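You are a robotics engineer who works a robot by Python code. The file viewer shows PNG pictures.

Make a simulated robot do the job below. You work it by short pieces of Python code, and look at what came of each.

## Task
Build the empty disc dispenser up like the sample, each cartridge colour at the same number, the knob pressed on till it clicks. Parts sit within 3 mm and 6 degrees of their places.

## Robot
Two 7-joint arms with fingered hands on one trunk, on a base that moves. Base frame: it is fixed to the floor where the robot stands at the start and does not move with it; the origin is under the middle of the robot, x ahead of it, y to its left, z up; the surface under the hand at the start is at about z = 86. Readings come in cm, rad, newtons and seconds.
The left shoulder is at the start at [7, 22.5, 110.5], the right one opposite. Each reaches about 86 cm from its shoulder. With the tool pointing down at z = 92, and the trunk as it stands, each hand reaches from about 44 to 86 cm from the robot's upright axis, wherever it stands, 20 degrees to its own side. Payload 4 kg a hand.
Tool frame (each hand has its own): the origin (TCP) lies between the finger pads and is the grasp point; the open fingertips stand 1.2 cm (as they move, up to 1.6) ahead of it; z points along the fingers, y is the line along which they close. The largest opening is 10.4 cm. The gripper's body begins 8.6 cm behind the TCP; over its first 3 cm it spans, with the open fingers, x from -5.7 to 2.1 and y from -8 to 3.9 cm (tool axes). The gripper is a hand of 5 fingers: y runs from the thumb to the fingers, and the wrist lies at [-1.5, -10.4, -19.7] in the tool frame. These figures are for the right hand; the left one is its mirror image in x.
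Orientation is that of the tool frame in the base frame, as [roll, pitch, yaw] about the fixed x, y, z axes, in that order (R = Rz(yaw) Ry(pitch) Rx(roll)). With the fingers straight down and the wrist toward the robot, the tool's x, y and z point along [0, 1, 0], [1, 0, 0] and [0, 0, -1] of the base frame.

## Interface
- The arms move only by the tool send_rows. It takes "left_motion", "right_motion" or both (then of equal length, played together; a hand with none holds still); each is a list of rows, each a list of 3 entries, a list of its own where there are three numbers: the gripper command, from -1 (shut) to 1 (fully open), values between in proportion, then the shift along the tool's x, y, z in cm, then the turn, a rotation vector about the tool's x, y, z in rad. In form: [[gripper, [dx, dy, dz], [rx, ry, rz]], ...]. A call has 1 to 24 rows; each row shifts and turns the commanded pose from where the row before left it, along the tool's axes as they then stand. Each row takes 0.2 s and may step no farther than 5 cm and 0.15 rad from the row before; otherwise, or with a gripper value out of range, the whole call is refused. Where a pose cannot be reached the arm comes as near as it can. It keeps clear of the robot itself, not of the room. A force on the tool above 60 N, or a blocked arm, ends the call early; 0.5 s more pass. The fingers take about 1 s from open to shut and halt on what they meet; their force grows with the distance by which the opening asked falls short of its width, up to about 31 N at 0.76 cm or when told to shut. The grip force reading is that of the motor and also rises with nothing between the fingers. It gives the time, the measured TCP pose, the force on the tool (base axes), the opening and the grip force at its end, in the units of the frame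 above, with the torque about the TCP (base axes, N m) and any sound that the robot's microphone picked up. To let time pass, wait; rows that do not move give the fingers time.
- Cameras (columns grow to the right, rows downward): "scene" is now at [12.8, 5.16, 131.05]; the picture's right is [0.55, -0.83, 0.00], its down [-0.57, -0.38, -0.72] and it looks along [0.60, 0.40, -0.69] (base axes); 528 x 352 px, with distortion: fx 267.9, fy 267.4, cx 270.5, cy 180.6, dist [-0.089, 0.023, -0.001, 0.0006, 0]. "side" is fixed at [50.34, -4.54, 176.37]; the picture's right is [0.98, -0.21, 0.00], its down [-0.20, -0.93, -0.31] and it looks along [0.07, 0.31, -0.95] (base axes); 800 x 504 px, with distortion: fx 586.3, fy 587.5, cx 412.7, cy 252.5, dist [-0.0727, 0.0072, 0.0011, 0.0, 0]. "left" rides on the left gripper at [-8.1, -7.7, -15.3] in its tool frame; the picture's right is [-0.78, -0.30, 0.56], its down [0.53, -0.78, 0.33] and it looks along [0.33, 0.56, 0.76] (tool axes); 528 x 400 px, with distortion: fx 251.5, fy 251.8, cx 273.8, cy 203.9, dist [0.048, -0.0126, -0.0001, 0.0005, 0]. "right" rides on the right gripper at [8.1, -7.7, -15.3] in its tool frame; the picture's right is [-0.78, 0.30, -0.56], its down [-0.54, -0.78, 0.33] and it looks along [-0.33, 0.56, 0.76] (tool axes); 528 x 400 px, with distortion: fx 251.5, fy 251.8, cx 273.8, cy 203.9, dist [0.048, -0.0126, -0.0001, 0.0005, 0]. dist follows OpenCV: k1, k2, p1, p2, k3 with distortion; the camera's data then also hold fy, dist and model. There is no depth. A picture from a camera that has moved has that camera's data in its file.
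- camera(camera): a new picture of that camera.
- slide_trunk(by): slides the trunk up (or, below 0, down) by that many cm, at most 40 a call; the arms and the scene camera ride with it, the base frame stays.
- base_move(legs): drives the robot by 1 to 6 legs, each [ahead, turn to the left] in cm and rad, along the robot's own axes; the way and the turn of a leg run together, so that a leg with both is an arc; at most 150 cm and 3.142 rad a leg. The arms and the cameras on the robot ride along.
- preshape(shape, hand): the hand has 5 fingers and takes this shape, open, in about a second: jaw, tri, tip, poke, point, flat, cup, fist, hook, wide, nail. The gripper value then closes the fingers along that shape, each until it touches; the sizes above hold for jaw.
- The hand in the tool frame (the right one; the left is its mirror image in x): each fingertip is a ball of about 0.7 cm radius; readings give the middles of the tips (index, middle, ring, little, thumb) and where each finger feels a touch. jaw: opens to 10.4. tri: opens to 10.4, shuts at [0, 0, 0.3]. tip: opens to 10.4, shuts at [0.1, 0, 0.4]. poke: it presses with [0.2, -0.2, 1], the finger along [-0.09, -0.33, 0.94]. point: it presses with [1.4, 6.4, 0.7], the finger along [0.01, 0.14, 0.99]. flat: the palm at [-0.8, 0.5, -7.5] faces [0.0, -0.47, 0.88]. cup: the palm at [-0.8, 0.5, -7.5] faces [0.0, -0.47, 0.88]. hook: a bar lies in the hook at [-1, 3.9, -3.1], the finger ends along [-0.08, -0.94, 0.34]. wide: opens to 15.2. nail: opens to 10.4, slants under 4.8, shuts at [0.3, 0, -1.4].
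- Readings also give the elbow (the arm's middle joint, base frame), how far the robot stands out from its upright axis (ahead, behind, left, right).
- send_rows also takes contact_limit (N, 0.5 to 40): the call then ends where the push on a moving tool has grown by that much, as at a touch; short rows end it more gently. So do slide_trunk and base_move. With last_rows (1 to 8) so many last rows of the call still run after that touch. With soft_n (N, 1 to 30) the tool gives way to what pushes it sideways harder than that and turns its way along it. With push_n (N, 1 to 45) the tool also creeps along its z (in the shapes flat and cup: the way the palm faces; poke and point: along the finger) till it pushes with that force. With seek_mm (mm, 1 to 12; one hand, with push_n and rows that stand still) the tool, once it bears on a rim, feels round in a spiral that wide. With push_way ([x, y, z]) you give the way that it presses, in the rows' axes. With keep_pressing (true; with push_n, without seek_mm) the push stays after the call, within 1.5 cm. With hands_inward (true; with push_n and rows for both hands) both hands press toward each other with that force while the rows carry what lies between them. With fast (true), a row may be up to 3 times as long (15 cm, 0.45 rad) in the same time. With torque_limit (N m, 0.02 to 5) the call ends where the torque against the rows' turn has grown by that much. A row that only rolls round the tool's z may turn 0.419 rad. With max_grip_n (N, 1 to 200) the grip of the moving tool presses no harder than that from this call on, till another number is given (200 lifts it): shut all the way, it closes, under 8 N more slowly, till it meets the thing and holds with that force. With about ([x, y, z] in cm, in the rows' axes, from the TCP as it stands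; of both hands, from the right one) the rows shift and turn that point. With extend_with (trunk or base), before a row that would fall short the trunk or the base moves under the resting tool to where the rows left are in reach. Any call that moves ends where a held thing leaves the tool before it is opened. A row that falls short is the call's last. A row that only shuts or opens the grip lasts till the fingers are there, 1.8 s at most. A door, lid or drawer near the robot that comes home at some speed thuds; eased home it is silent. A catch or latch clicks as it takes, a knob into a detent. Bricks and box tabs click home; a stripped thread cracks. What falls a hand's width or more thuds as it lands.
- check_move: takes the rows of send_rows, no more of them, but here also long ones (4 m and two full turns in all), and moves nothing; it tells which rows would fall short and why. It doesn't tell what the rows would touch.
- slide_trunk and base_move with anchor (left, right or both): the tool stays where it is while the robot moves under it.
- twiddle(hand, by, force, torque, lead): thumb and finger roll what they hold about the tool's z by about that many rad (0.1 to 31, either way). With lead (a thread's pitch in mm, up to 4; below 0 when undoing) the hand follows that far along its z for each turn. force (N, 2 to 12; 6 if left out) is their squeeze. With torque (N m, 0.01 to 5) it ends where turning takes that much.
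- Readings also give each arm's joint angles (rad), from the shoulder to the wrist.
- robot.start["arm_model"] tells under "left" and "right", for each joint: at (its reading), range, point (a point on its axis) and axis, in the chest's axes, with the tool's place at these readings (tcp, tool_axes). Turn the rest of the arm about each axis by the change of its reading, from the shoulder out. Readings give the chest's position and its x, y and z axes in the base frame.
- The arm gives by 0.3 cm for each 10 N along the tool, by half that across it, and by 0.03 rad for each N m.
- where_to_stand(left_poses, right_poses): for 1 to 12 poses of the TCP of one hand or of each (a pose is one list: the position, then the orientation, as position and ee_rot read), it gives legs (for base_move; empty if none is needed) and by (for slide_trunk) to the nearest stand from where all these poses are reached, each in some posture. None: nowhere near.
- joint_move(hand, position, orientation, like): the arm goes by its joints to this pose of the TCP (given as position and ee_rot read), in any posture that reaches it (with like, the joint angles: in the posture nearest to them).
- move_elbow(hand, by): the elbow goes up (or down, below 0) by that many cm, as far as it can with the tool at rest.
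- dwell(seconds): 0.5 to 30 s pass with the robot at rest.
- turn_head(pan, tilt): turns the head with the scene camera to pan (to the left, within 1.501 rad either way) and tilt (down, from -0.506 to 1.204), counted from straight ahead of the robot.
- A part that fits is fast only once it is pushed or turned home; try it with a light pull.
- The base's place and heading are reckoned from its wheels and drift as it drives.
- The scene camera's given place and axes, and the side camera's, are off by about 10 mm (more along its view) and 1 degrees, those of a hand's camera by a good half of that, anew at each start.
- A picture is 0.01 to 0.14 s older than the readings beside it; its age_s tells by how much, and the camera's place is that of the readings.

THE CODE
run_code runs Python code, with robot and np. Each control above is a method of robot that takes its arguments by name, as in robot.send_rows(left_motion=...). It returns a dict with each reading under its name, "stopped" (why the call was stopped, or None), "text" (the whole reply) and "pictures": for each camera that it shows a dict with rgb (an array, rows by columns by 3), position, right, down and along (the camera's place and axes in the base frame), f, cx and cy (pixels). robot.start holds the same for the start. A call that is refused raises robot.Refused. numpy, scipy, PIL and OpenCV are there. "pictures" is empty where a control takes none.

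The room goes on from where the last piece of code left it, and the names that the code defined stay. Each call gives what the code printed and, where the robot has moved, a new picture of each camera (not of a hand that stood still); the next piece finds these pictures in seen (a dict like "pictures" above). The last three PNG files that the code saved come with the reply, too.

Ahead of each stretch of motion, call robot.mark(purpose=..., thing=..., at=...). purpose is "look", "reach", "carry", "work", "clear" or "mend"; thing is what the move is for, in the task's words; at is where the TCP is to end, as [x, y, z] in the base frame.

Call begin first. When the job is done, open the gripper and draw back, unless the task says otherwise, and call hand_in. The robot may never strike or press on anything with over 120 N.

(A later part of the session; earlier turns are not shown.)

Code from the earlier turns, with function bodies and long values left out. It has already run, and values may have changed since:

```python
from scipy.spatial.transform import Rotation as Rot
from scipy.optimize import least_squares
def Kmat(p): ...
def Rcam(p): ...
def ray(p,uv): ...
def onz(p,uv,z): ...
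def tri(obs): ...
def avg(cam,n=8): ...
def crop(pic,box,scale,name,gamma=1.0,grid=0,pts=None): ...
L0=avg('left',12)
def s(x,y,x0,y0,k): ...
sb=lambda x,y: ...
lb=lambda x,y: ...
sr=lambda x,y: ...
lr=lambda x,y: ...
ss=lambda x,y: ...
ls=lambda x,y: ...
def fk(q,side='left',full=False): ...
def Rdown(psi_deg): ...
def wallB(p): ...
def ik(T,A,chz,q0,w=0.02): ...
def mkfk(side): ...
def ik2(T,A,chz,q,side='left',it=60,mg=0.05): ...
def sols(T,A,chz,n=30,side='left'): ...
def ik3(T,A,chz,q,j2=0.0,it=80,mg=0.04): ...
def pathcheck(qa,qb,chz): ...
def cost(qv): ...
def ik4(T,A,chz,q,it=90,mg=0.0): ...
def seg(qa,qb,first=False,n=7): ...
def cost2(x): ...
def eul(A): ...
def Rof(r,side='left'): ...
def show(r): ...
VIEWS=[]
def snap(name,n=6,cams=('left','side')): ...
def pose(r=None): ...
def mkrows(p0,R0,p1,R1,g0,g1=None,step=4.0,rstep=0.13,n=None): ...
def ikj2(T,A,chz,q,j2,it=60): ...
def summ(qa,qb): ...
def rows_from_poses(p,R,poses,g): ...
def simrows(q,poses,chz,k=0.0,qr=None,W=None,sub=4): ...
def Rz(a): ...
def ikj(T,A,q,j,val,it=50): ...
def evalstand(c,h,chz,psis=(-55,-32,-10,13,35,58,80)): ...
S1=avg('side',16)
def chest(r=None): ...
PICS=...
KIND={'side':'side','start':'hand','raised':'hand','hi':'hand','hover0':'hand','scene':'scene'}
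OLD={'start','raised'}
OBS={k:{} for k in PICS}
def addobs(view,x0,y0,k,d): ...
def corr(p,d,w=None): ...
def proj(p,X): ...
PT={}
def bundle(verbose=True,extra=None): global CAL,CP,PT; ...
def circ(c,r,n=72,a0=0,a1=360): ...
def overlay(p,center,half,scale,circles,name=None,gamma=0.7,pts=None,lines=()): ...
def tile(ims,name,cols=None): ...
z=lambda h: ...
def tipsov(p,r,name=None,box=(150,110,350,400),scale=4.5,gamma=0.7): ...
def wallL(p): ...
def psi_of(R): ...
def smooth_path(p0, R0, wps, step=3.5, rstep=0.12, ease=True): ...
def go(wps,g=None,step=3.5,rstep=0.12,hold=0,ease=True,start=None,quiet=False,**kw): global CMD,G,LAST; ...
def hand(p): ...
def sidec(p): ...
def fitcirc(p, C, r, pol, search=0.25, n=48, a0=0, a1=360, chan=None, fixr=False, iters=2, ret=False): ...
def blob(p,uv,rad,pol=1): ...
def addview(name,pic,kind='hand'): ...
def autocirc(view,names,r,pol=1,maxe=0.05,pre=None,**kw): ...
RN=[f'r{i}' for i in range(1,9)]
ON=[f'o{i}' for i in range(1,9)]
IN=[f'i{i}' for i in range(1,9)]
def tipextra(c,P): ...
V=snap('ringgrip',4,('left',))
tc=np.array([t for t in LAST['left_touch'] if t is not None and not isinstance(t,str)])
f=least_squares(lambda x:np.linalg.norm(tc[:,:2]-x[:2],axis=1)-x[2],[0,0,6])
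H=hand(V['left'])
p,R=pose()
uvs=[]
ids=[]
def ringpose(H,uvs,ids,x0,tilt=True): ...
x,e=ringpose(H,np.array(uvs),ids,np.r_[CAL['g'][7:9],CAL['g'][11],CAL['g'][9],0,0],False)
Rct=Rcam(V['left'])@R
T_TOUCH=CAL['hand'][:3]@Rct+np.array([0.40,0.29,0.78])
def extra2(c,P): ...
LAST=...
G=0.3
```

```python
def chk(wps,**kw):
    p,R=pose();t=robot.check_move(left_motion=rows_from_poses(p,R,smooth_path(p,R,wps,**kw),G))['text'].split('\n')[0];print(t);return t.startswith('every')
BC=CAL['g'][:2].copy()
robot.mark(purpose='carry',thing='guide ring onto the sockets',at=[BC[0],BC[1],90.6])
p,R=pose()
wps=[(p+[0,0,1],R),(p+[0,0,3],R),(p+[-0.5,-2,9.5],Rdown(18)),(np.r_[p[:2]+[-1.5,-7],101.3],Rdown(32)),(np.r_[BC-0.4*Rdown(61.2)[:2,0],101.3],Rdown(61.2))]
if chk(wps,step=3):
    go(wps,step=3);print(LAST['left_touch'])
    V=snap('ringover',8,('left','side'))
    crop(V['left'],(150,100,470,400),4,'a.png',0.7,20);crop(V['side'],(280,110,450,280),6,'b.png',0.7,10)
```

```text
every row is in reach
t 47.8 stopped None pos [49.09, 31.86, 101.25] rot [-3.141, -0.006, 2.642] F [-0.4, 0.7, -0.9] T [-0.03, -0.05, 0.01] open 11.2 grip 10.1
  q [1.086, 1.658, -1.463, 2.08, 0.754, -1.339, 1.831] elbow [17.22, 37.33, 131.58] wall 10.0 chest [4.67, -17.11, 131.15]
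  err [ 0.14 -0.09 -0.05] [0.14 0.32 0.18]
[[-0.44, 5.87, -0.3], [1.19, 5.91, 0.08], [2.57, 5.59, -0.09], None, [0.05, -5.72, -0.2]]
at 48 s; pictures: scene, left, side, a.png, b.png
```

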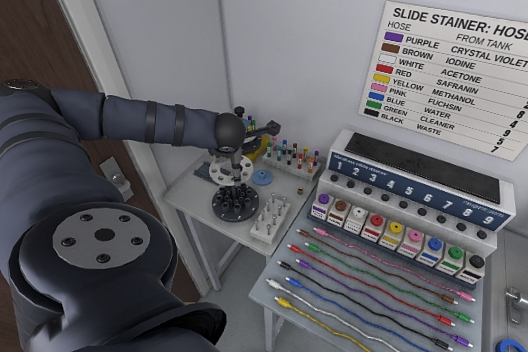

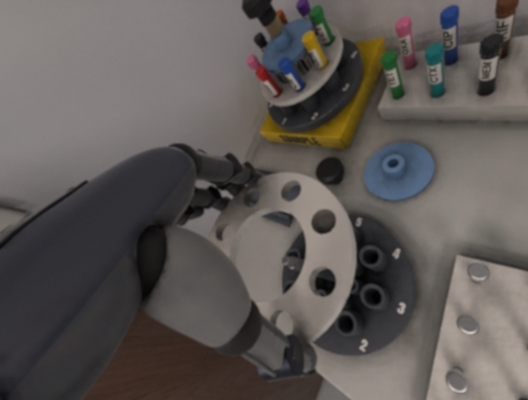

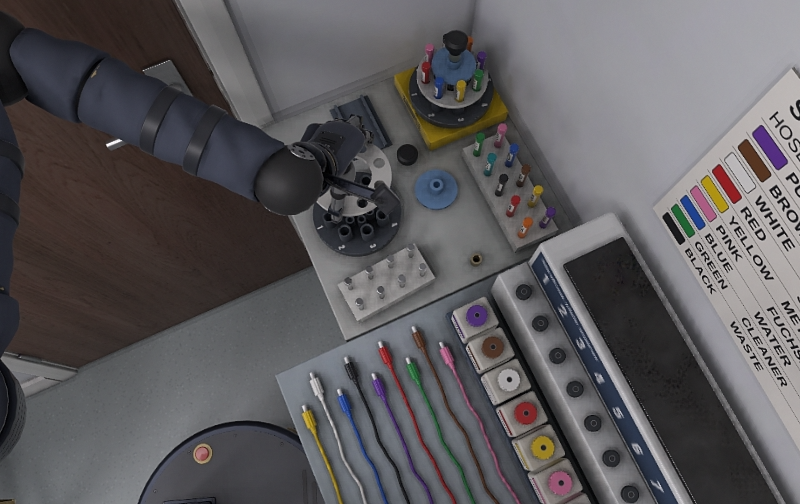

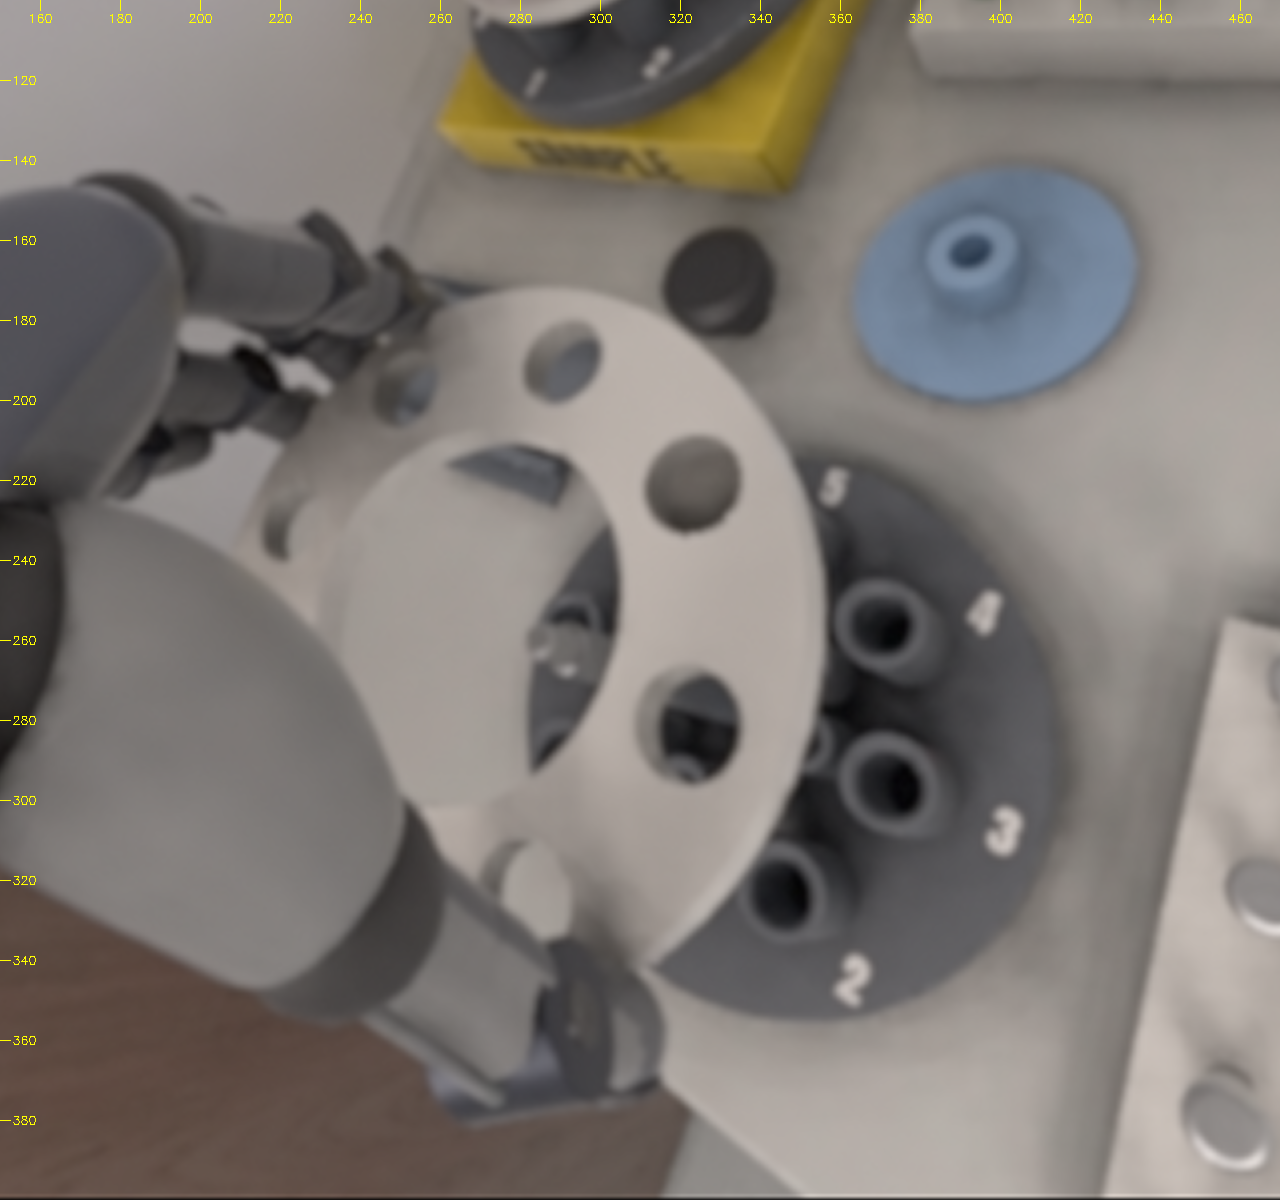

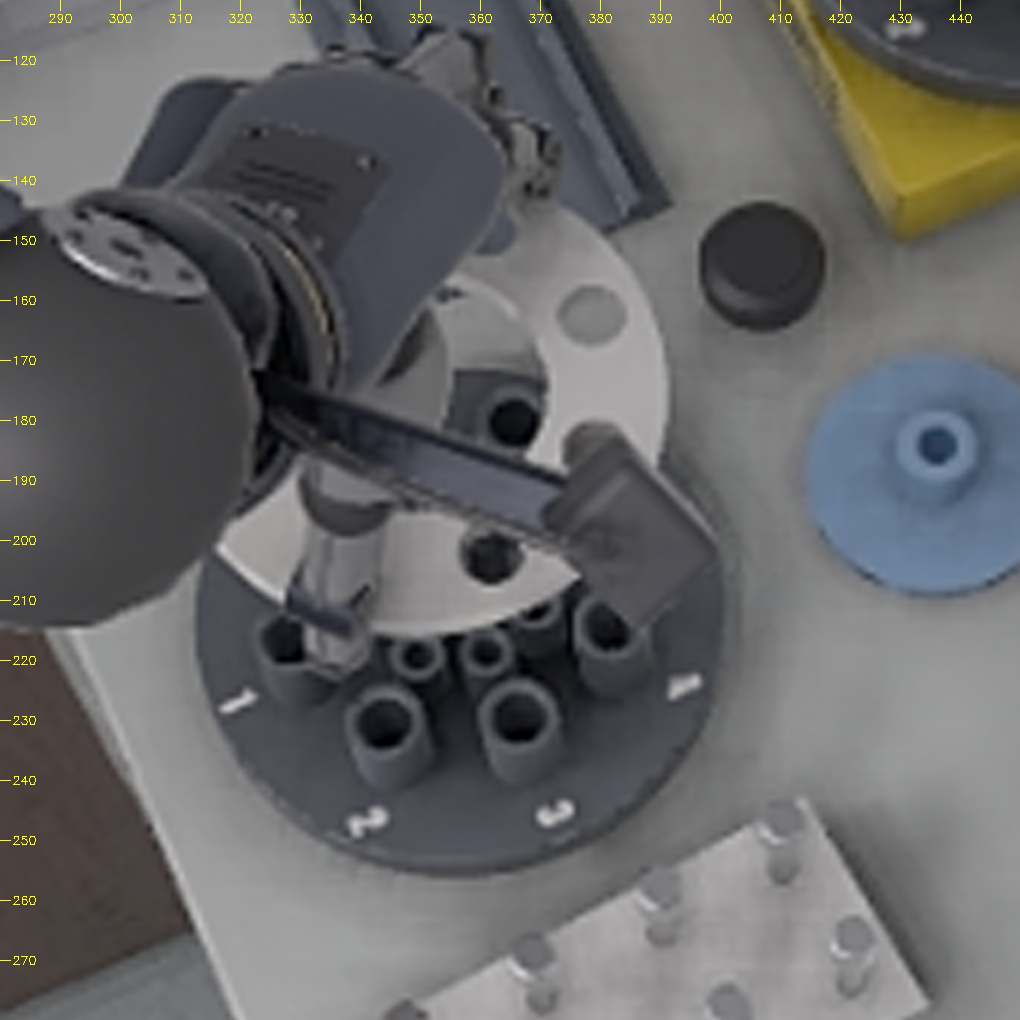

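```python
import inspect
PVS=[0.07,0.0025]
def bundle(verbose=True,extra=None):
    global CAL,PT,CP,PV
    names=sorted({n for v in OBS for n in OBS[v] if sum(n in OBS[u] for u in OBS)>=2})
    hv=[v for v in OBS if KIND[v]=='hand']
    free=[n for n in names if not(n[0] in 'oir' and n[1:].isdigit())]
    X0_=np.array([PT[n] if n in PT else tri([(CP.get(v) or hand(PICS[v]),OBS[v][n]) for v in OBS if n in OBS[v]])[0] for n in free])
    def unpack(x):
        c={'hand':x[0:6],'side':x[6:12],'scene':x[12:18],'old':np.array([x[18],x[19],0,0,0,x[20]]),'g':x[21:33]}
        pv=x[33:33+6*len(hv)].reshape(-1,6);P=dict(zip(free,x[33+6*len(hv):].reshape(-1,3)));g=c['g']
        for i in range(8):
            a=np.radians(g[2]+45*i);u=np.array([np.cos(a),np.sin(a)])
            P[f'o{i+1}']=np.r_[g[:2]+g[3]*u,g[4]];P[f'i{i+1}']=np.r_[g[:2]+g[5]*u,g[6]]
            a=np.radians(g[9]+45*i);P[f'r{i+1}']=np.r_[g[7:9]+g[10]*np.array([np.cos(a),np.sin(a)]),g[11]]
        cp={}
        for v in OBS:
            d=c[KIND[v]]+(pv[hv.index(v)] if v in hv else 0)
            cp[v]=corr(PICS[v],d,c['old'] if v in OLD else None)
        return c,pv,P,cp
    def res(x):
        c,pv,P,cp=unpack(x);out=[]
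        for v in OBS:
            ns=[n for n in OBS[v] if n in P]
            e=(proj(cp[v],[P[n] for n in ns])-np.array([OBS[v][n] for n in ns]))/0.3
            e=e/(1+(e**2).sum(1,keepdims=True)/6)**0.25
            out.append(e.ravel())
        out+=[c['hand'][:2]/0.4,c['hand'][2:3]/0.9,c['hand'][3:]/0.008,c['side'][:3]/1.2,c['side'][3:]/0.017,c['scene'][:3]/1.2,c['scene'][3:]/0.017,x[18:20]/0.6,x[20:21]/0.012,(pv[:,:3]/PVS[0]).ravel(),(pv[:,3:]/PVS[1]).ravel()]
        if extra: out.append(extra(c,P))
        return np.concatenate(out)
    x0=np.r_[CAL['hand'],CAL['side'],CAL['scene'],CAL['old'][[0,1,5]],CAL['g'],np.zeros(6*len(hv)),X0_.ravel()]
    r=least_squares(res,x0,x_scale='jac',max_nfev=12)
    CAL,pv,PT,CP=unpack(r.x);PV=dict(zip(hv,pv))
    sd=np.sqrt(np.diag(np.linalg.inv(r.jac.T@r.jac)))
    if verbose:
        np.set_printoptions(suppress=True,linewidth=170)
        for k in ('hand','g'):print(k,CAL[k].round(3))
        print('hand t in tool',(CAL['hand'][:3]@Rct).round(2),'sd hand',sd[:6].round(3))
        for v in OBS:
            ns=[n for n in OBS[v] if n in PT];e=np.linalg.norm(proj(CP[v],[PT[n] for n in ns])-np.array([OBS[v][n] for n in ns]),axis=1)
            print(v,len(ns),'rms',np.sqrt((e**2).mean()).round(2),[(n,round(float(x),1)) for n,x in zip(ns,e) if x>0.9],pv[hv.index(v)].round(3) if v in hv else '')
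def autoblob(view,names,rcm=0.85):
    p=CP[view] if view in CP else hand(PICS[view])
    for n in names:
        uv=proj(p,PT[n])[0];rad=rcm*p['f']/((PT[n]-p['position'])@p['along']);b=blob(p,uv,rad)
        if b is not None: OBS[view][n]=b;print(view,n,(np.array(b)-uv).round(1),end=' | ')
    print()
addview('ringover',V['left'])
for v,ns in dict(side=['n1','n2','n3','n4','n5','n8','s_n1','s_n2','s_n3'],start=['n1','n2','n3','n8','s_n1','s_n2','s_n3'],hi=['n1','n2','n3','n4','n5'],hover0=['n1','n2','n3','n4','n5'],ringhover=['n5','s_n1','s_n2','s_n3'],ringover=['n2','n3','n4','n5','s_n1','s_n2']).items(): autoblob(v,ns)
autocirc('ringover',['o2','o3','o4'],0.69,search=0.22)
for v in ('side','start','ringhover','ringover','hover0'): autocirc(v,['plate'],0.45,search=0.22)
bundle(extra=extra2)
H=CP['ringover']
cs=[(PT[n],0.7) for n in ON]+[(PT[n]-[0,0,0],0.65) for n in ('green','pink','blue','teal','black','brown')]
overlay(H,(400,130),128,4.5,cs,'a.png')
```

```text
side n1 [0.  0.1] | side n2 [ 0.2 -0. ] | side n3 [ 0.1 -0. ] | side n4 [-0.2  0.1] | side n5 [-0.   0.1] | side n8 [-1.5 -0.6] | side s_n1 [-0.1  0.2] | side s_n2 [-0.4  0.5] | side s_n3 [-0.3  0.5] | 
start n1 [ 0.1 -0. ] | start n2 [ 0.4 -0.1] | start n3 [0.5 0.1] | start n8 [0.2 0.1] | start s_n1 [0.  0.4] | start s_n2 [ 0.  -0.1] | start s_n3 [ 0.1 -0.3] | 
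hi n1 [-0.   0.2] | hi n2 [0. 0.] | hi n3 [-0.  -0.2] | hi n4 [-0.1 -0.1] | hi n5 [-0.2 -0.4] | 
hover0 n1 [0.1 0.1] | hover0 n2 [0.1 0.1] | hover0 n3 [-0.  -0.1] | hover0 n4 [-0.3 -0.1] | hover0 n5 [-0.3 -0.5] | 
ringhover n5 [ 0.  -0.3] | ringhover s_n1 [0.1 0.3] | ringhover s_n2 [-0.   0.1] | ringhover s_n3 [0.3 0.1] | 
ringover n2 [0.6 0.7] | ringover n3 [0.8 0.2] | ringover n4 [0.5 0.3] | ringover n5 [ 0.3 -0.1] | ringover s_n1 [-0.5  0.2] | ringover s_n2 [-0.3  0.1] | 
ringover:o2 d=[-0.07 -0.01] r=0.74 e=0.049  | ringover:o3 d=[-0.04 -0.04] r=0.71 e=0.018  | ringover:o4 d=[ 0.01 -0.04] r=0.69 e=0.020  | 
side:plate d=[-0.03 -0.04] r=0.56 e=0.016  | 
start:plate d=[0.03 0.03] r=0.46 e=0.010  | 
ringhover:plate d=[0.01 0.03] r=0.52 e=0.007  | 
ringover:plate d=[0.03 0.01] r=0.52 e=0.009  | 
hover0:plate d=[0.   0.04] r=0.44 e=0.010  | 
hand [ 0.186  0.301  1.285 -0.    -0.004 -0.007]
g [ 48.614  32.143 192.512   4.597  90.352   2.393  89.988  52.144  48.334 192.322   4.614  88.056]
hand t in tool [0.45 0.43 1.18] sd hand [0.081 0.067 0.077 0.002 0.002 0.003]
side 50 rms 0.25 [] 
start 48 rms 0.26 [] [ 0.     0.014 -0.037 -0.001 -0.002  0.001]
raised 47 rms 0.29 [('post', 0.9)] [-0.001 -0.017  0.034  0.     0.001  0.001]
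hi 31 rms 0.23 [] [-0.003  0.002  0.014 -0.    -0.001 -0.002]
hover0 21 rms 0.25 [] [-0.018  0.016 -0.061 -0.002  0.001 -0.003]
scene 34 rms 0.27 [] 
ringhover 16 rms 0.35 [('o5', 0.9)] [ 0.019 -0.059 -0.043  0.001  0.002 -0.001]
ringdown 8 rms 0.14 [] [-0.012  0.032  0.042  0.001 -0.     0.002]
ringover 10 rms 0.21 [] [ 0.021 -0.002  0.054  0.     0.     0.001]
at 48 s; pictures: a.png
```

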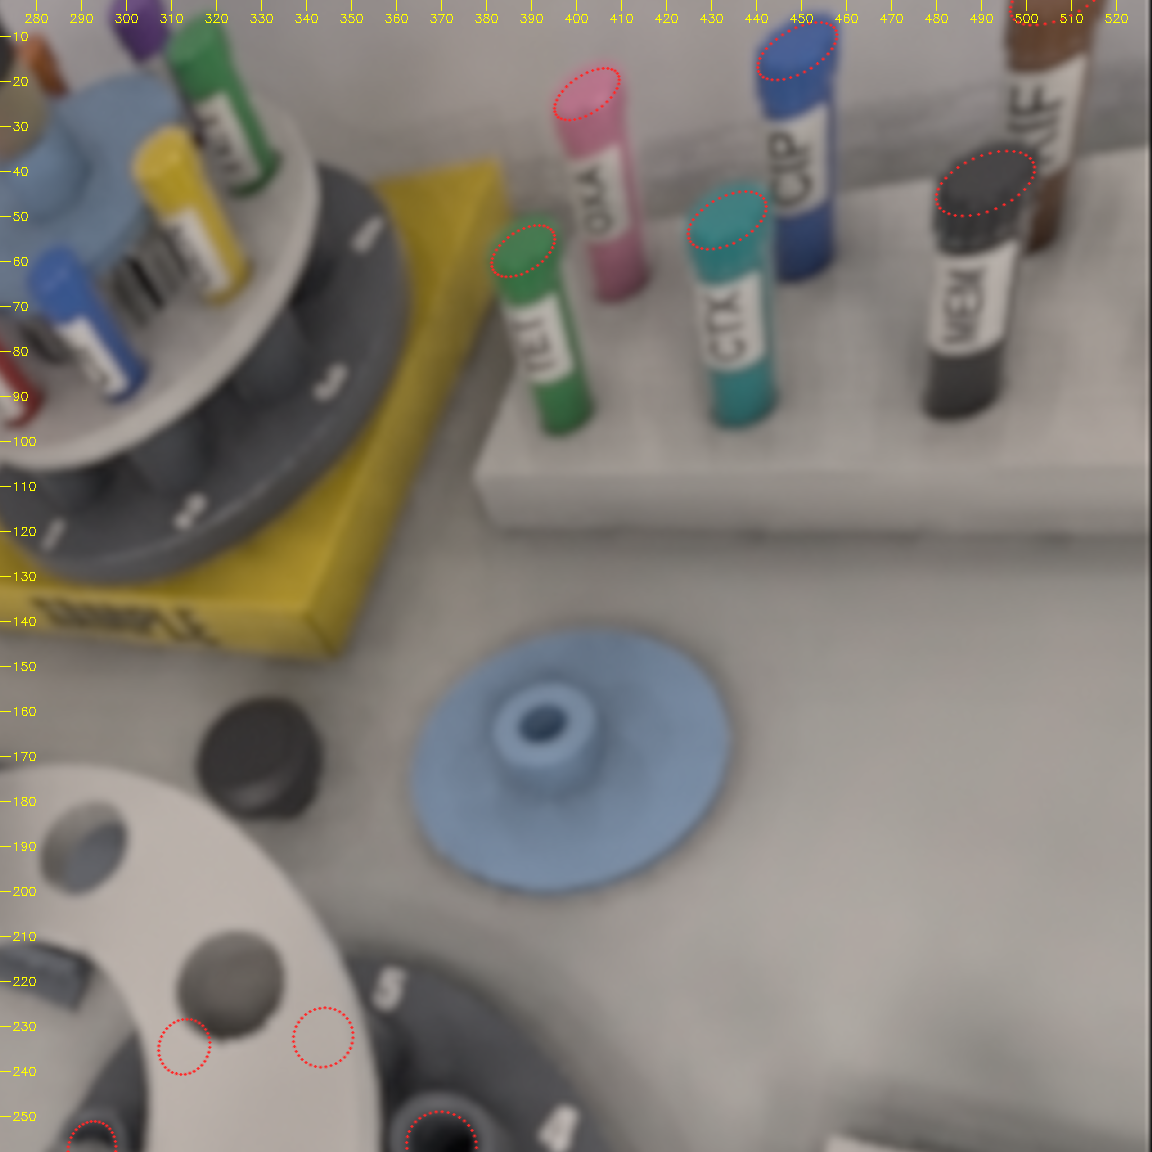

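```python
def measure_ring(H,c0,a0,ids,tilt=True,maxe=0.04,quiet=False):
    uvs=[];ok=[]
    for i in ids:
        a=np.radians(a0+45*i);P0=np.array(c0)+4.6*np.array([np.cos(a),np.sin(a),0])
        C,r_,e=fitcirc(H,P0,0.78,1,iters=3,search=0.25)
        if not quiet:print(i+1,(C-P0).round(2)[:2],round(r_,2),round(e,3),end=' | ')
        if e<maxe and abs(r_-0.78)<0.06: uvs.append(proj(H,C)[0]);ok.append(i)
    x,e=ringpose(H,np.array(uvs),ok,np.r_[c0,a0,0,0],tilt);print('\n',x.round(3),round(e,2),ok);return x
p,R=pose();H=hand(V['left'])
x=measure_ring(H,p+R@[0.4,0.1,-0.4],192.6,[1,2,3,4,5],False)
RT=R.T@(x[:3]-p);print('ring in tool',RT.round(2))
BC=CAL['g'][:2].copy();psi=psi_of(R)+(CAL['g'][2]-x[3]);print(psi)
Rp=Rdown(psi);Tp=np.r_[BC,0]-Rp@[RT[0],RT[1],0]
go([(Tp+[0,0,92.2],Rp)],step=2.2,contact_limit=None) if False else go([(Tp+[0,0,92.6],Rp)],step=2.2)
V=snap('ringlow',8,('left','side'))
crop(V['left'],(170,130,450,400),4.5,'a.png',0.7,20);crop(V['side'],(290,140,440,280),7,'b.png',0.7,10)
```

```text
2 [ 0.21 -0.19] 0.83 0.072 | 3 [ 0.09 -0.14] 0.79 0.046 | 4 [ 0.1  -0.17] 0.78 0.008 | 5 [ 0.08 -0.18] 0.78 0.01 | 6 [ 0.11 -0.1 ] 0.8 0.016 | 
 [ 48.885  31.934 101.729 192.382   0.      0.   ] 0.41 [3, 4, 5]
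ring in tool [ 0.22 -0.03 -0.48]
61.50581721412263
t 49.4 stopped None pos [48.76, 32.09, 92.64] rot [3.138, 0.005, 2.643] F [-0.6, -0.1, -0.6] T [-0.02, 0.01, 0.03] open 11.38 grip 10.1
  q [0.941, 1.546, -1.571, 1.957, 0.581, -1.183, 2.019] elbow [20.29, 36.59, 129.63] wall 11.5 chest [4.67, -17.11, 131.15]
  err [-0.06  0.02  0.04] [ 0.04 -0.35 -0.07]
at 49 s; pictures: scene, left, side, a.png, b.png
```

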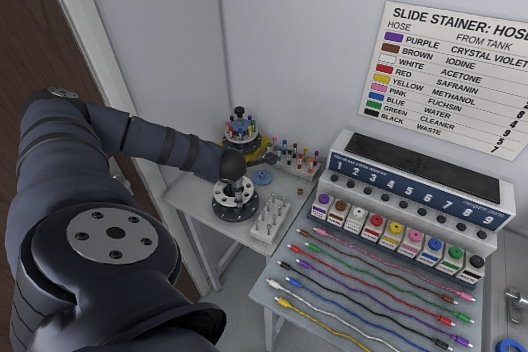

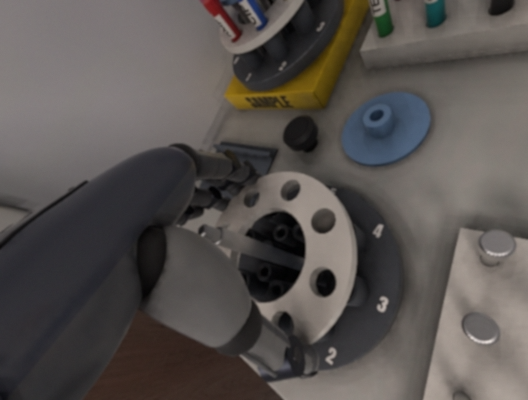

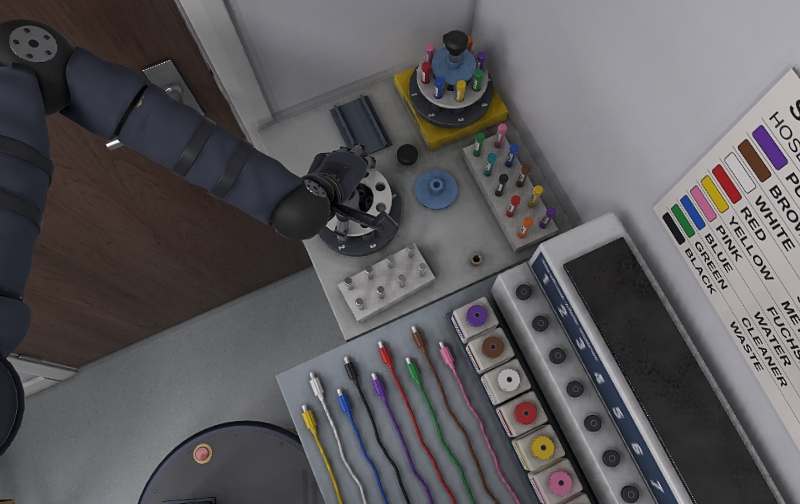

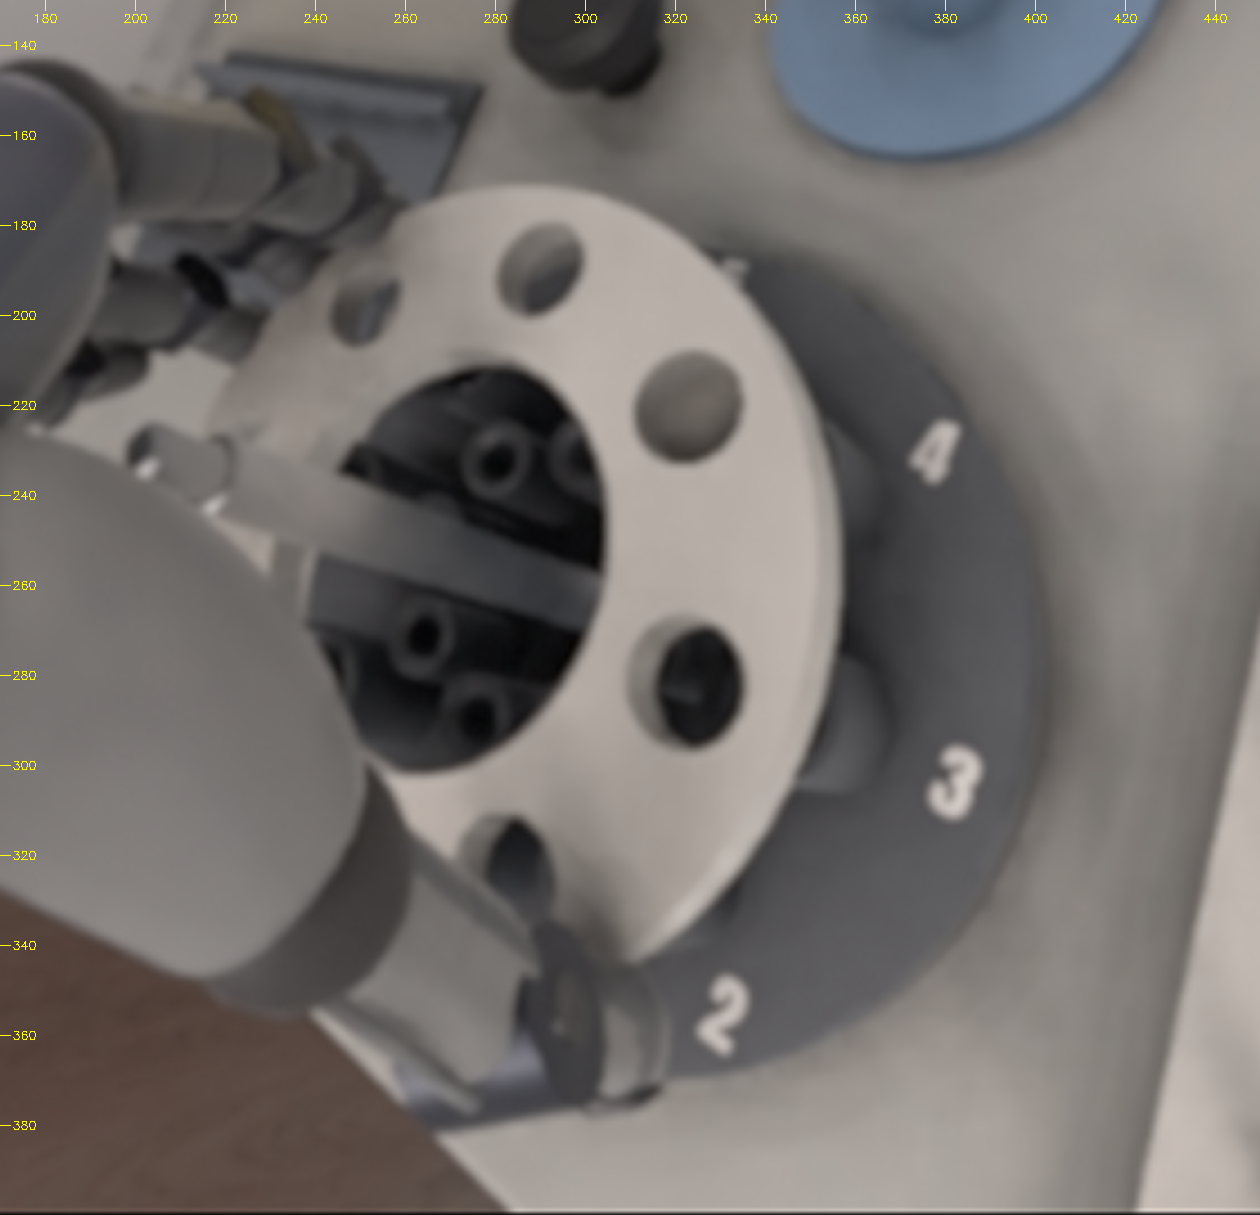

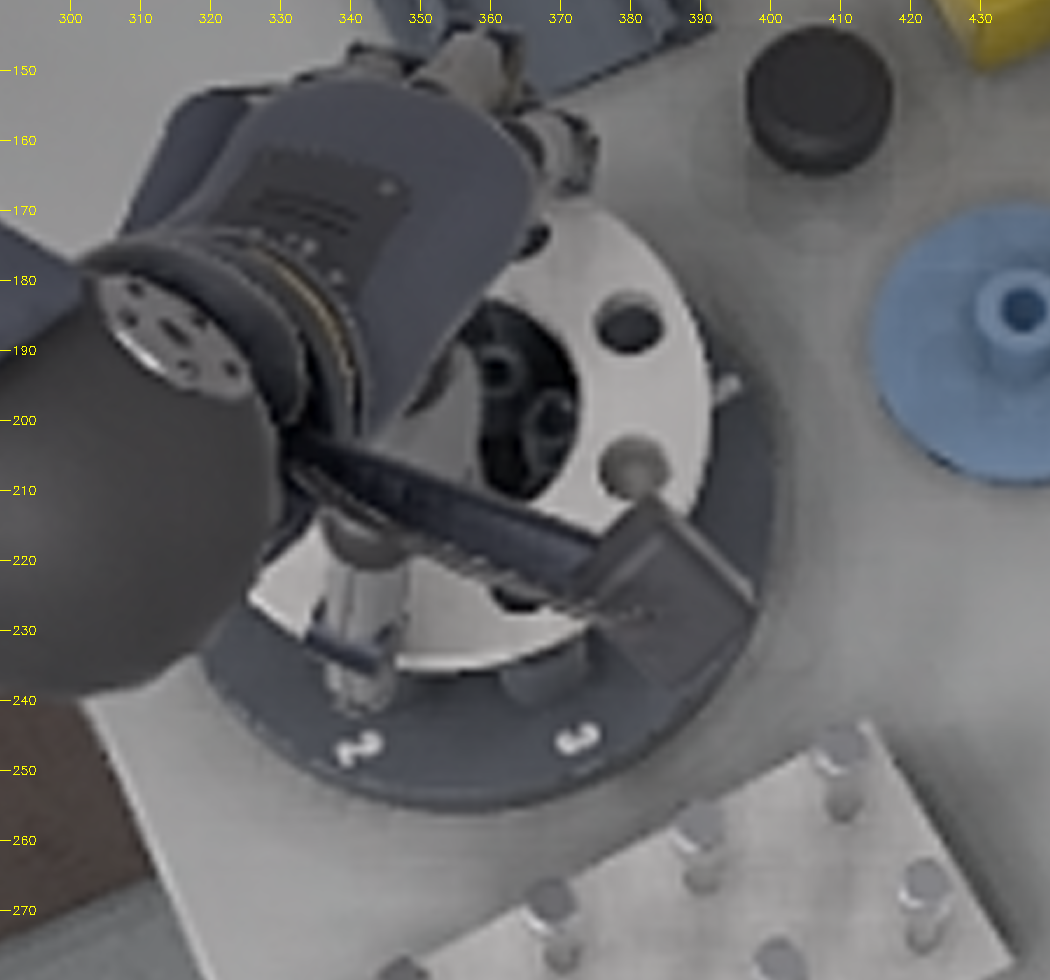

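```python
def localize(pic,obs,quiet=False):
    ns=list(obs);X=np.array([PT[n] for n in ns]);uv=np.array([obs[n] for n in ns])
    def f(d):
        e=(proj(corr(pic,CAL['hand']+d),X)-uv)/0.3;e=e/(1+(e**2).sum(1,keepdims=True)/4)**0.25
        return np.r_[e.ravel(),d[:3]/PVS[0],d[3:]/PVS[1]]
    s_=least_squares(f,np.zeros(6),x_scale=[.1,.1,.1,.003,.003,.003]);H=corr(pic,CAL['hand']+s_.x)
    if not quiet:print('loc',s_.x.round(3),dict(zip(ns,np.linalg.norm(proj(H,X)-uv,axis=1).round(1).tolist())))
    return H
addview('ringlow',V['left']);autoblob('ringlow',['n2','n3','n4','s_n1','s_n2']);autocirc('ringlow',['plate'],0.52,search=0.2);autocirc('ringlow',['i6','i8','i1'],0.38,search=0.15)
H=localize(V['left'],OBS['ringlow']);p,R=pose()
x=measure_ring(H,p+R@RT,192.5,[1,2,3,4,5],True)
x=measure_ring(H,p+R@RT,192.5,[1,2,3,4,5],False)
Sv=sidec(V['side'])
print('inner',fitcirc(H,x[:3],3.15,1,a0=-110,a1=60,fixr=True),'\nside outer',fitcirc(Sv,x[:3],6.0,-1,a0=-15,a1=45,fixr=True))
for i in (3,4):
    a=np.radians(x[3]+45*i);P0=x[:3]+4.6*np.array([np.cos(a),np.sin(a),0]);C,r_,e=fitcirc(Sv,P0,0.78,1);print('side hole',i+1,(C-P0).round(2),r_,e)
print('base',CAL['g'][:3])
a=np.radians(x[3]+45*np.arange(8));cs=[(x[:3],6.0),(x[:3],3.15)]+[(x[:3]+4.6*np.array([np.cos(t),np.sin(t),0]),0.78) for t in a]
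tile([overlay(H,x[:3],110,4,cs+[(PT[n],0.38) for n in IN]),overlay(Sv,x[:3],48,9,cs)],'a.png')
```

```text
ringlow n2 [2.1 1. ] | ringlow n3 [2.9 0.4] | ringlow n4 [ 2.7 -0.5] | ringlow s_n1 [ 1.  -0.9] | ringlow s_n2 [ 1.2 -1.1] | 
ringlow:plate d=[ 0.14 -0.13] r=0.53 e=0.007  | 
ringlow:i6 d=[ 0.08 -0.12] r=0.37 e=0.028  | ringlow:i8 d=[ 0.13 -0.12] r=0.35 e=0.012  | ringlow:i1 d=[ 0.1  -0.12] r=0.36 e=0.013  | 
loc [-0.08   0.025  0.13  -0.001 -0.002  0.001] {'n2': 0.4, 'n3': 0.1, 'n4': 0.3, 's_n1': 0.1, 's_n2': 0.1, 'plate': 0.1, 'i6': 0.2, 'i8': 0.5, 'i1': 0.2}
2 [0.13 0.05] 0.73 0.069 | 3 [0.03 0.08] 0.78 0.041 | 4 [0.05 0.11] 0.79 0.005 | 5 [0.03 0.11] 0.78 0.009 | 6 [-0.01  0.01] 0.74 0.055 | 
 [ 48.589  32.248  93.122 192.832   0.      0.   ] 0.0 [3, 4]
2 [0.13 0.05] 0.73 0.069 | 3 [0.03 0.08] 0.78 0.041 | 4 [0.05 0.11] 0.79 0.005 | 5 [0.03 0.11] 0.78 0.009 | 6 [-0.01  0.01] 0.74 0.055 | 
 [ 48.589  32.248  93.122 192.832  -0.     -0.   ] 0.0 [3, 4]
inner (array([48.54106682, 32.22747598, 93.12175056]), 3.15, 0.043599316635527824) 
side outer (array([48.51977411, 32.10601409, 93.12175056]), 6.0, 0.025802462486403697)
side hole 4 [-0.04 -0.04  0.  ] 0.7890203932552974 0.02287361276761672
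side hole 5 [-0.03 -0.04  0.  ] 0.7885301084988504 0.02531028538115571
base [ 48.61360117  32.14263287 192.51222304]
at 49 s; pictures: a.png
```

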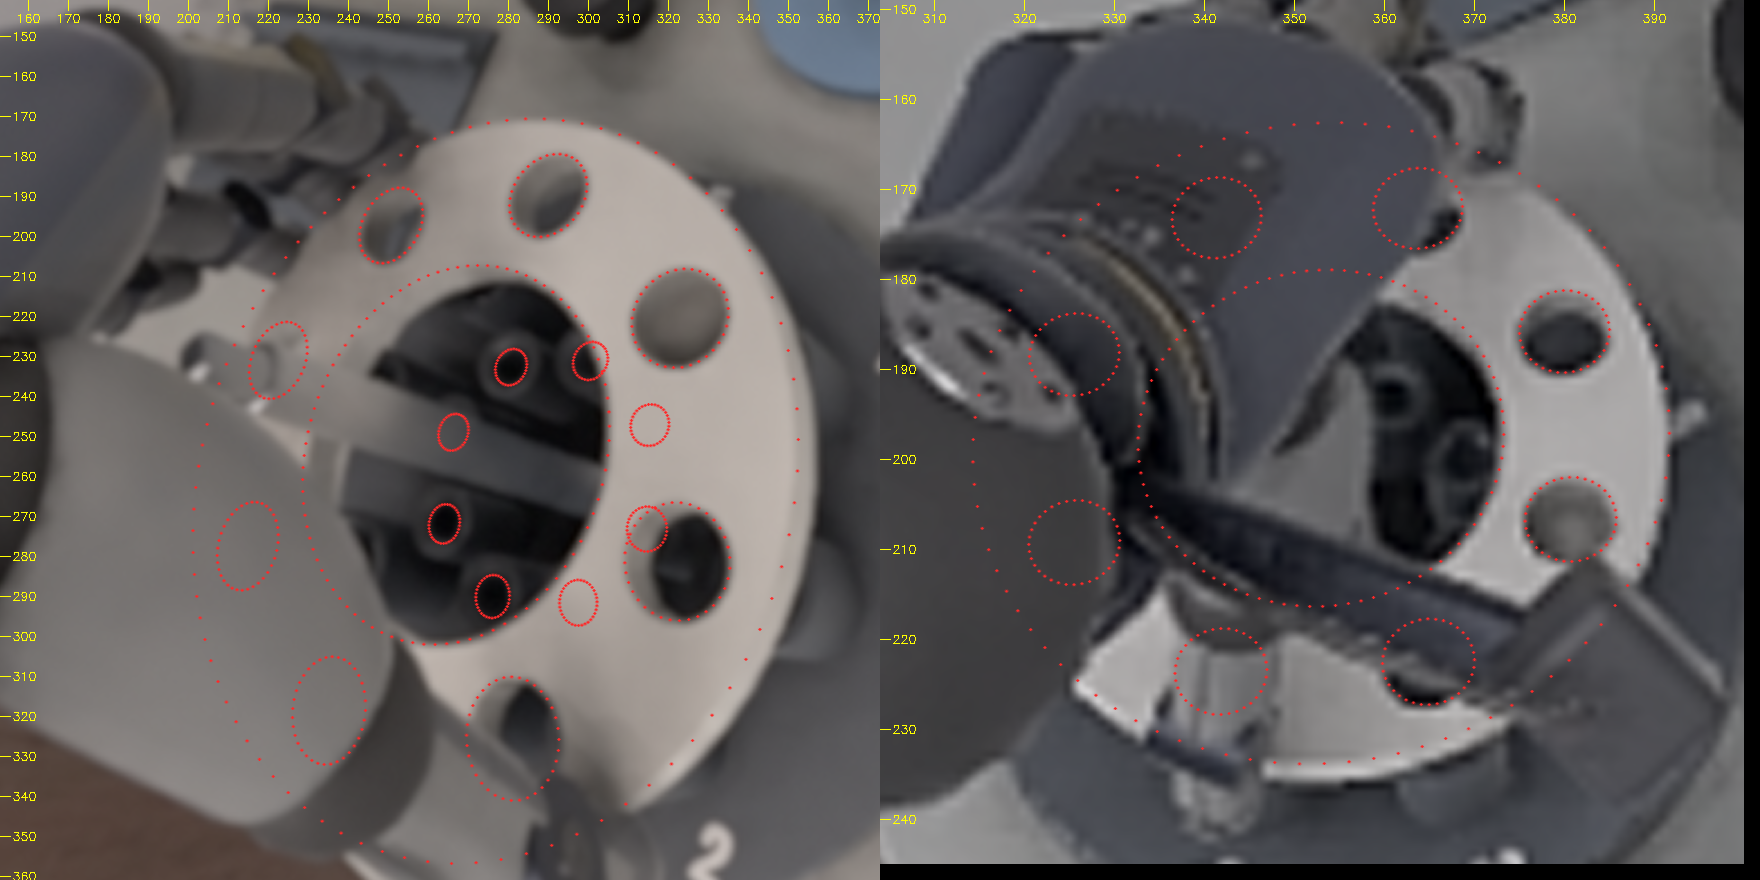

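```python
def rel(moves,g=None,hold=0,quiet=False,**kw):
    # moves: list of (world shift, world rotvec) steps
    global LAST,G
    p,R=pose();rows=[];g1=G if g is None else g;gs=g1 if hasattr(g1,'__len__') else np.linspace(G,g1,len(moves)+1)[1:]
    for m,gi in zip(moves,gs):
        d,w=(m if len(m)==2 else (m,[0,0,0]));rv=R.T@np.array(w,float)
        rows.append([float(gi),(R.T@np.array(d,float)).tolist(),rv.tolist()]);R=R@Rot.from_rotvec(rv).as_matrix()
    G=float(gs[-1]);rows+=[[G,[0,0,0],[0,0,0]]]*hold
    LAST=robot.send_rows(left_motion=rows,**kw)
    if not quiet:show(LAST)
    return LAST
rel([([0.05,-0.07,-0.9],[0,0.004,-0.004]),[0,0,-0.6],[0,0,-0.3],[0,0,-0.2],[0,0,-0.2],[0,0,-0.2]],contact_limit=3)
print(LAST['left_touch'],LAST['left_fingertips'])
V=snap('ringset',8,('left','side'))
addview('ringset',V['left']);autoblob('ringset',['n2','n3','n4','s_n1','s_n2']);autocirc('ringset',['plate'],0.52,search=0.2,pre=[0.1,-0.1,0]);autocirc('ringset',['i6','i8','i1','i5'],0.38,search=0.15,pre=[0.1,-0.1,0])
H=localize(V['left'],OBS['ringset']);p,R=pose()
x=measure_ring(H,p+R@RT,192.5,[2,3,4,5],False,0.06)
Sv=sidec(V['side'])
for i in (3,4):
    a=np.radians(x[3]+45*i);P0=x[:3]+4.6*np.array([np.cos(a),np.sin(a),0]);C,r_,e=fitcirc(Sv,P0,0.78,1);print('side hole',i+1,(C-P0).round(2),r_,e)
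a=np.radians(x[3]+45*np.arange(8));cs=[(x[:3],6.0),(x[:3],3.15)]+[(x[:3]+4.6*np.array([np.cos(t),np.sin(t),0]),0.78) for t in a]
tile([overlay(H,x[:3],110,4,cs+[(PT[n],0.38) for n in IN]),overlay(Sv,x[:3],48,9,cs)],'a.png')
```

```text
t 51.1 stopped stopped in row 5 (left hand): the force on the tool changed by as much as was asked; the commanded pose now lies on the row's line, as far along as the tool got pos [48.96, 31.92, 90.81] rot [-3.139, 0.001, 2.641] F [-1.2, -0.4, 0.9] T [0.11, -0.01, 0.01] open 11.42 grip 9.9
  q [0.915, 1.513, -1.585, 1.922, 0.559, -1.161, 2.047] elbow [20.74, 36.53, 128.82] wall 11.6 chest [4.66, -17.13, 131.15]
[[-0.6, 5.95, -0.37], [1.08, 5.89, 0.12], [2.46, 5.52, -0.02], None, [0.0, -5.81, -0.36]] [[-0.66, 6.33, 0.03], [1.08, 6.4, 0.15], [2.81, 5.98, 0.1], [4.31, 5.73, -1.94], [-0.01, -6.33, -0.13]]
ringset n2 [ 4.1 -1.5] | ringset n3 [ 3.3 -0.1] | ringset n4 [ 3.1 -0.4] | ringset s_n1 [ 1.5 -0.1] | ringset s_n2 [ 1.8 -0.3] | 
ringset:plate d=[ 0.08 -0.17] r=0.53 e=0.007  | 
ringset:i6 d=[ 0.13 -0.21] r=0.36 e=0.029  | ringset:i8 d=[ 0.18 -0.2 ] r=0.36 e=0.040  | ringset:i1 d=[ 0.18 -0.21] r=0.37 e=0.011  | ringset:i5 d=[ 0.09 -0.16] r=0.39 e=0.049  | 
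loc [-0.145 -0.006 -0.01  -0.001 -0.003  0.002] {'n2': 1.4, 'n3': 0.3, 'n4': 0.1, 's_n1': 0.2, 's_n2': 0.0, 'plate': 0.1, 'i6': 0.1, 'i8': 0.2, 'i1': 0.2, 'i5': 0.6}
3 [-0.21  0.14] 0.79 0.005 | 4 [-0.2   0.14] 0.78 0.008 | 5 [-0.21  0.14] 0.77 0.01 | 6 [-0.25  0.14] 0.74 0.061 | 
 [ 48.547  32.123  91.304 192.567  -0.      0.   ] 0.11 [2, 3, 4]
side hole 4 [-0.04 -0.04  0.  ] 0.7800383200068609 0.0309926894362822
side hole 5 [-0.03 -0.04  0.  ] 0.7856445717209052 0.017805953152040796
at 51 s; pictures: scene, left, side, a.png
```

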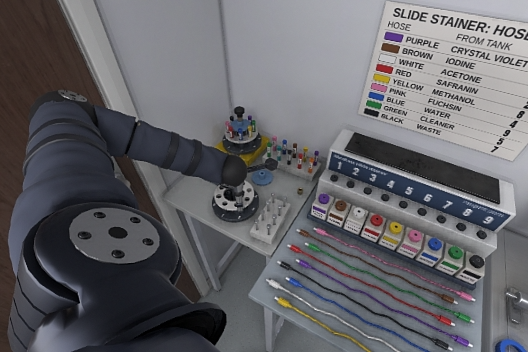

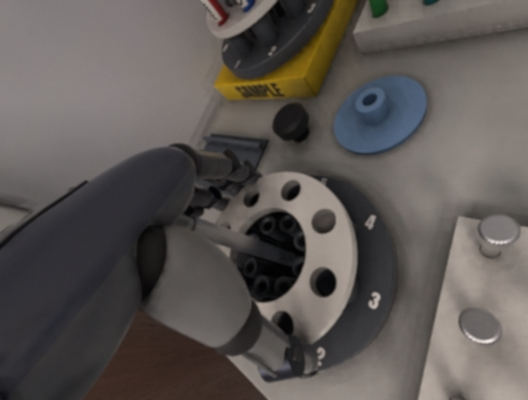

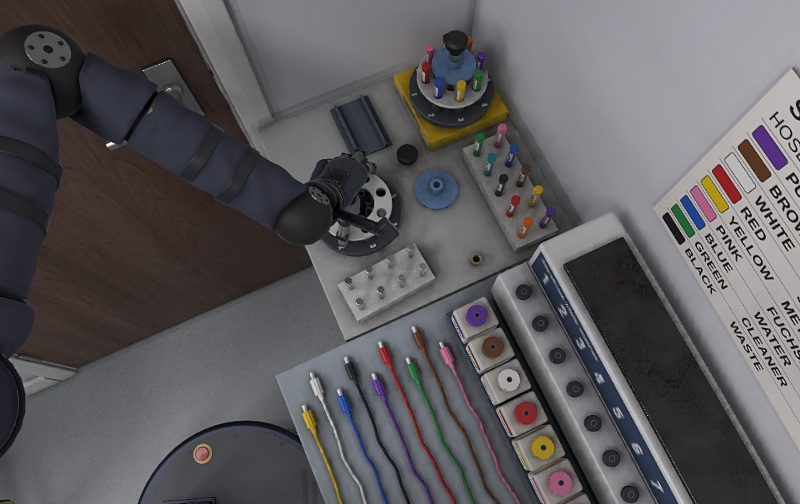

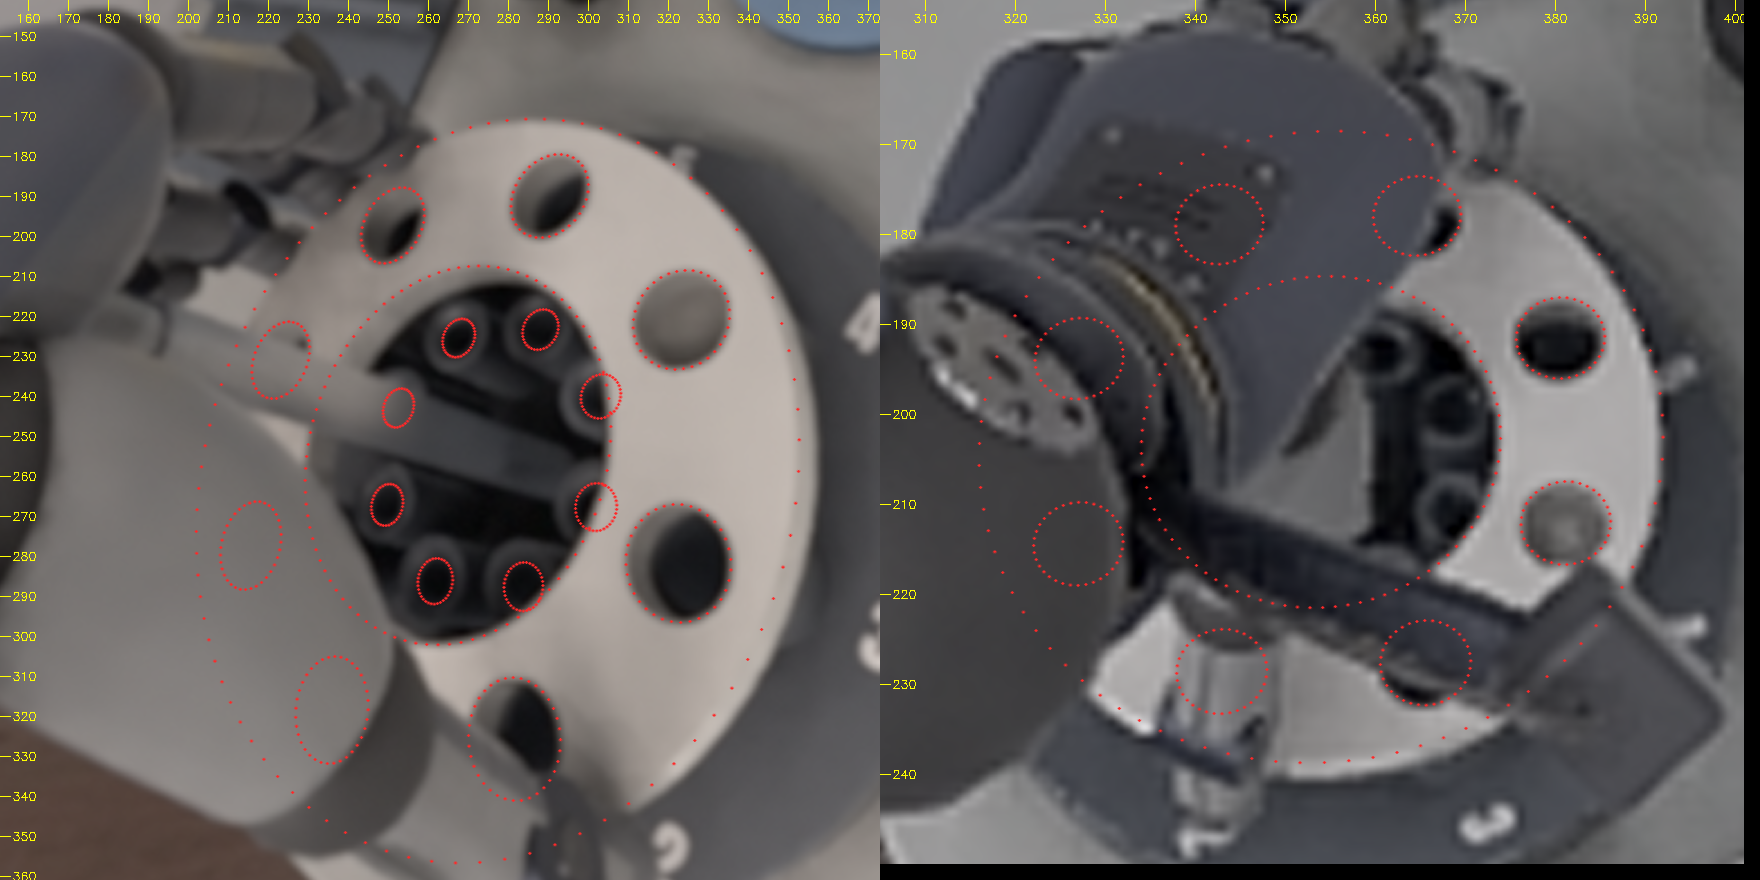

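```python
VN={v['name']:v for v in VIEWS}
ims=[]
for pic,uv,h in [(S1,(369.6,143),14),(L0,(336,215.5),14),(VN['ringhover']['left'],(365,254),22),(VN['ringdown']['left'],(320,220),28),(VN['ringgrip']['left'],(323,223),28),(VN['ringover']['left'],(323,221),28),(VN['ringlow']['left'],(323,221),28),(VN['ringset']['left'],(323,221),28),(VN['ringover']['side'],(380,182),14),(VN['ringlow']['side'],(380.5,207),14),(VN['ringset']['side'],(381,212),14),(VN['hover0']['scene'],(221.4,174.5),9)]:
    ims.append(crop(pic,(int(uv[0]-h),int(uv[1]-h),int(uv[0]+h),int(uv[1]+h)),400/2/h,None,0.8))
tile(ims,'a.png',4)
Cs=avg('scene',8);crop(Cs,(200,160,270,230),14,'b.png',0.7,10)
crop(VN['ringdown']['left'],(95,0,305,170),6,'c.png',0.7,20)
```

```text
at 51 s; pictures: a.png, b.png, c.png
```

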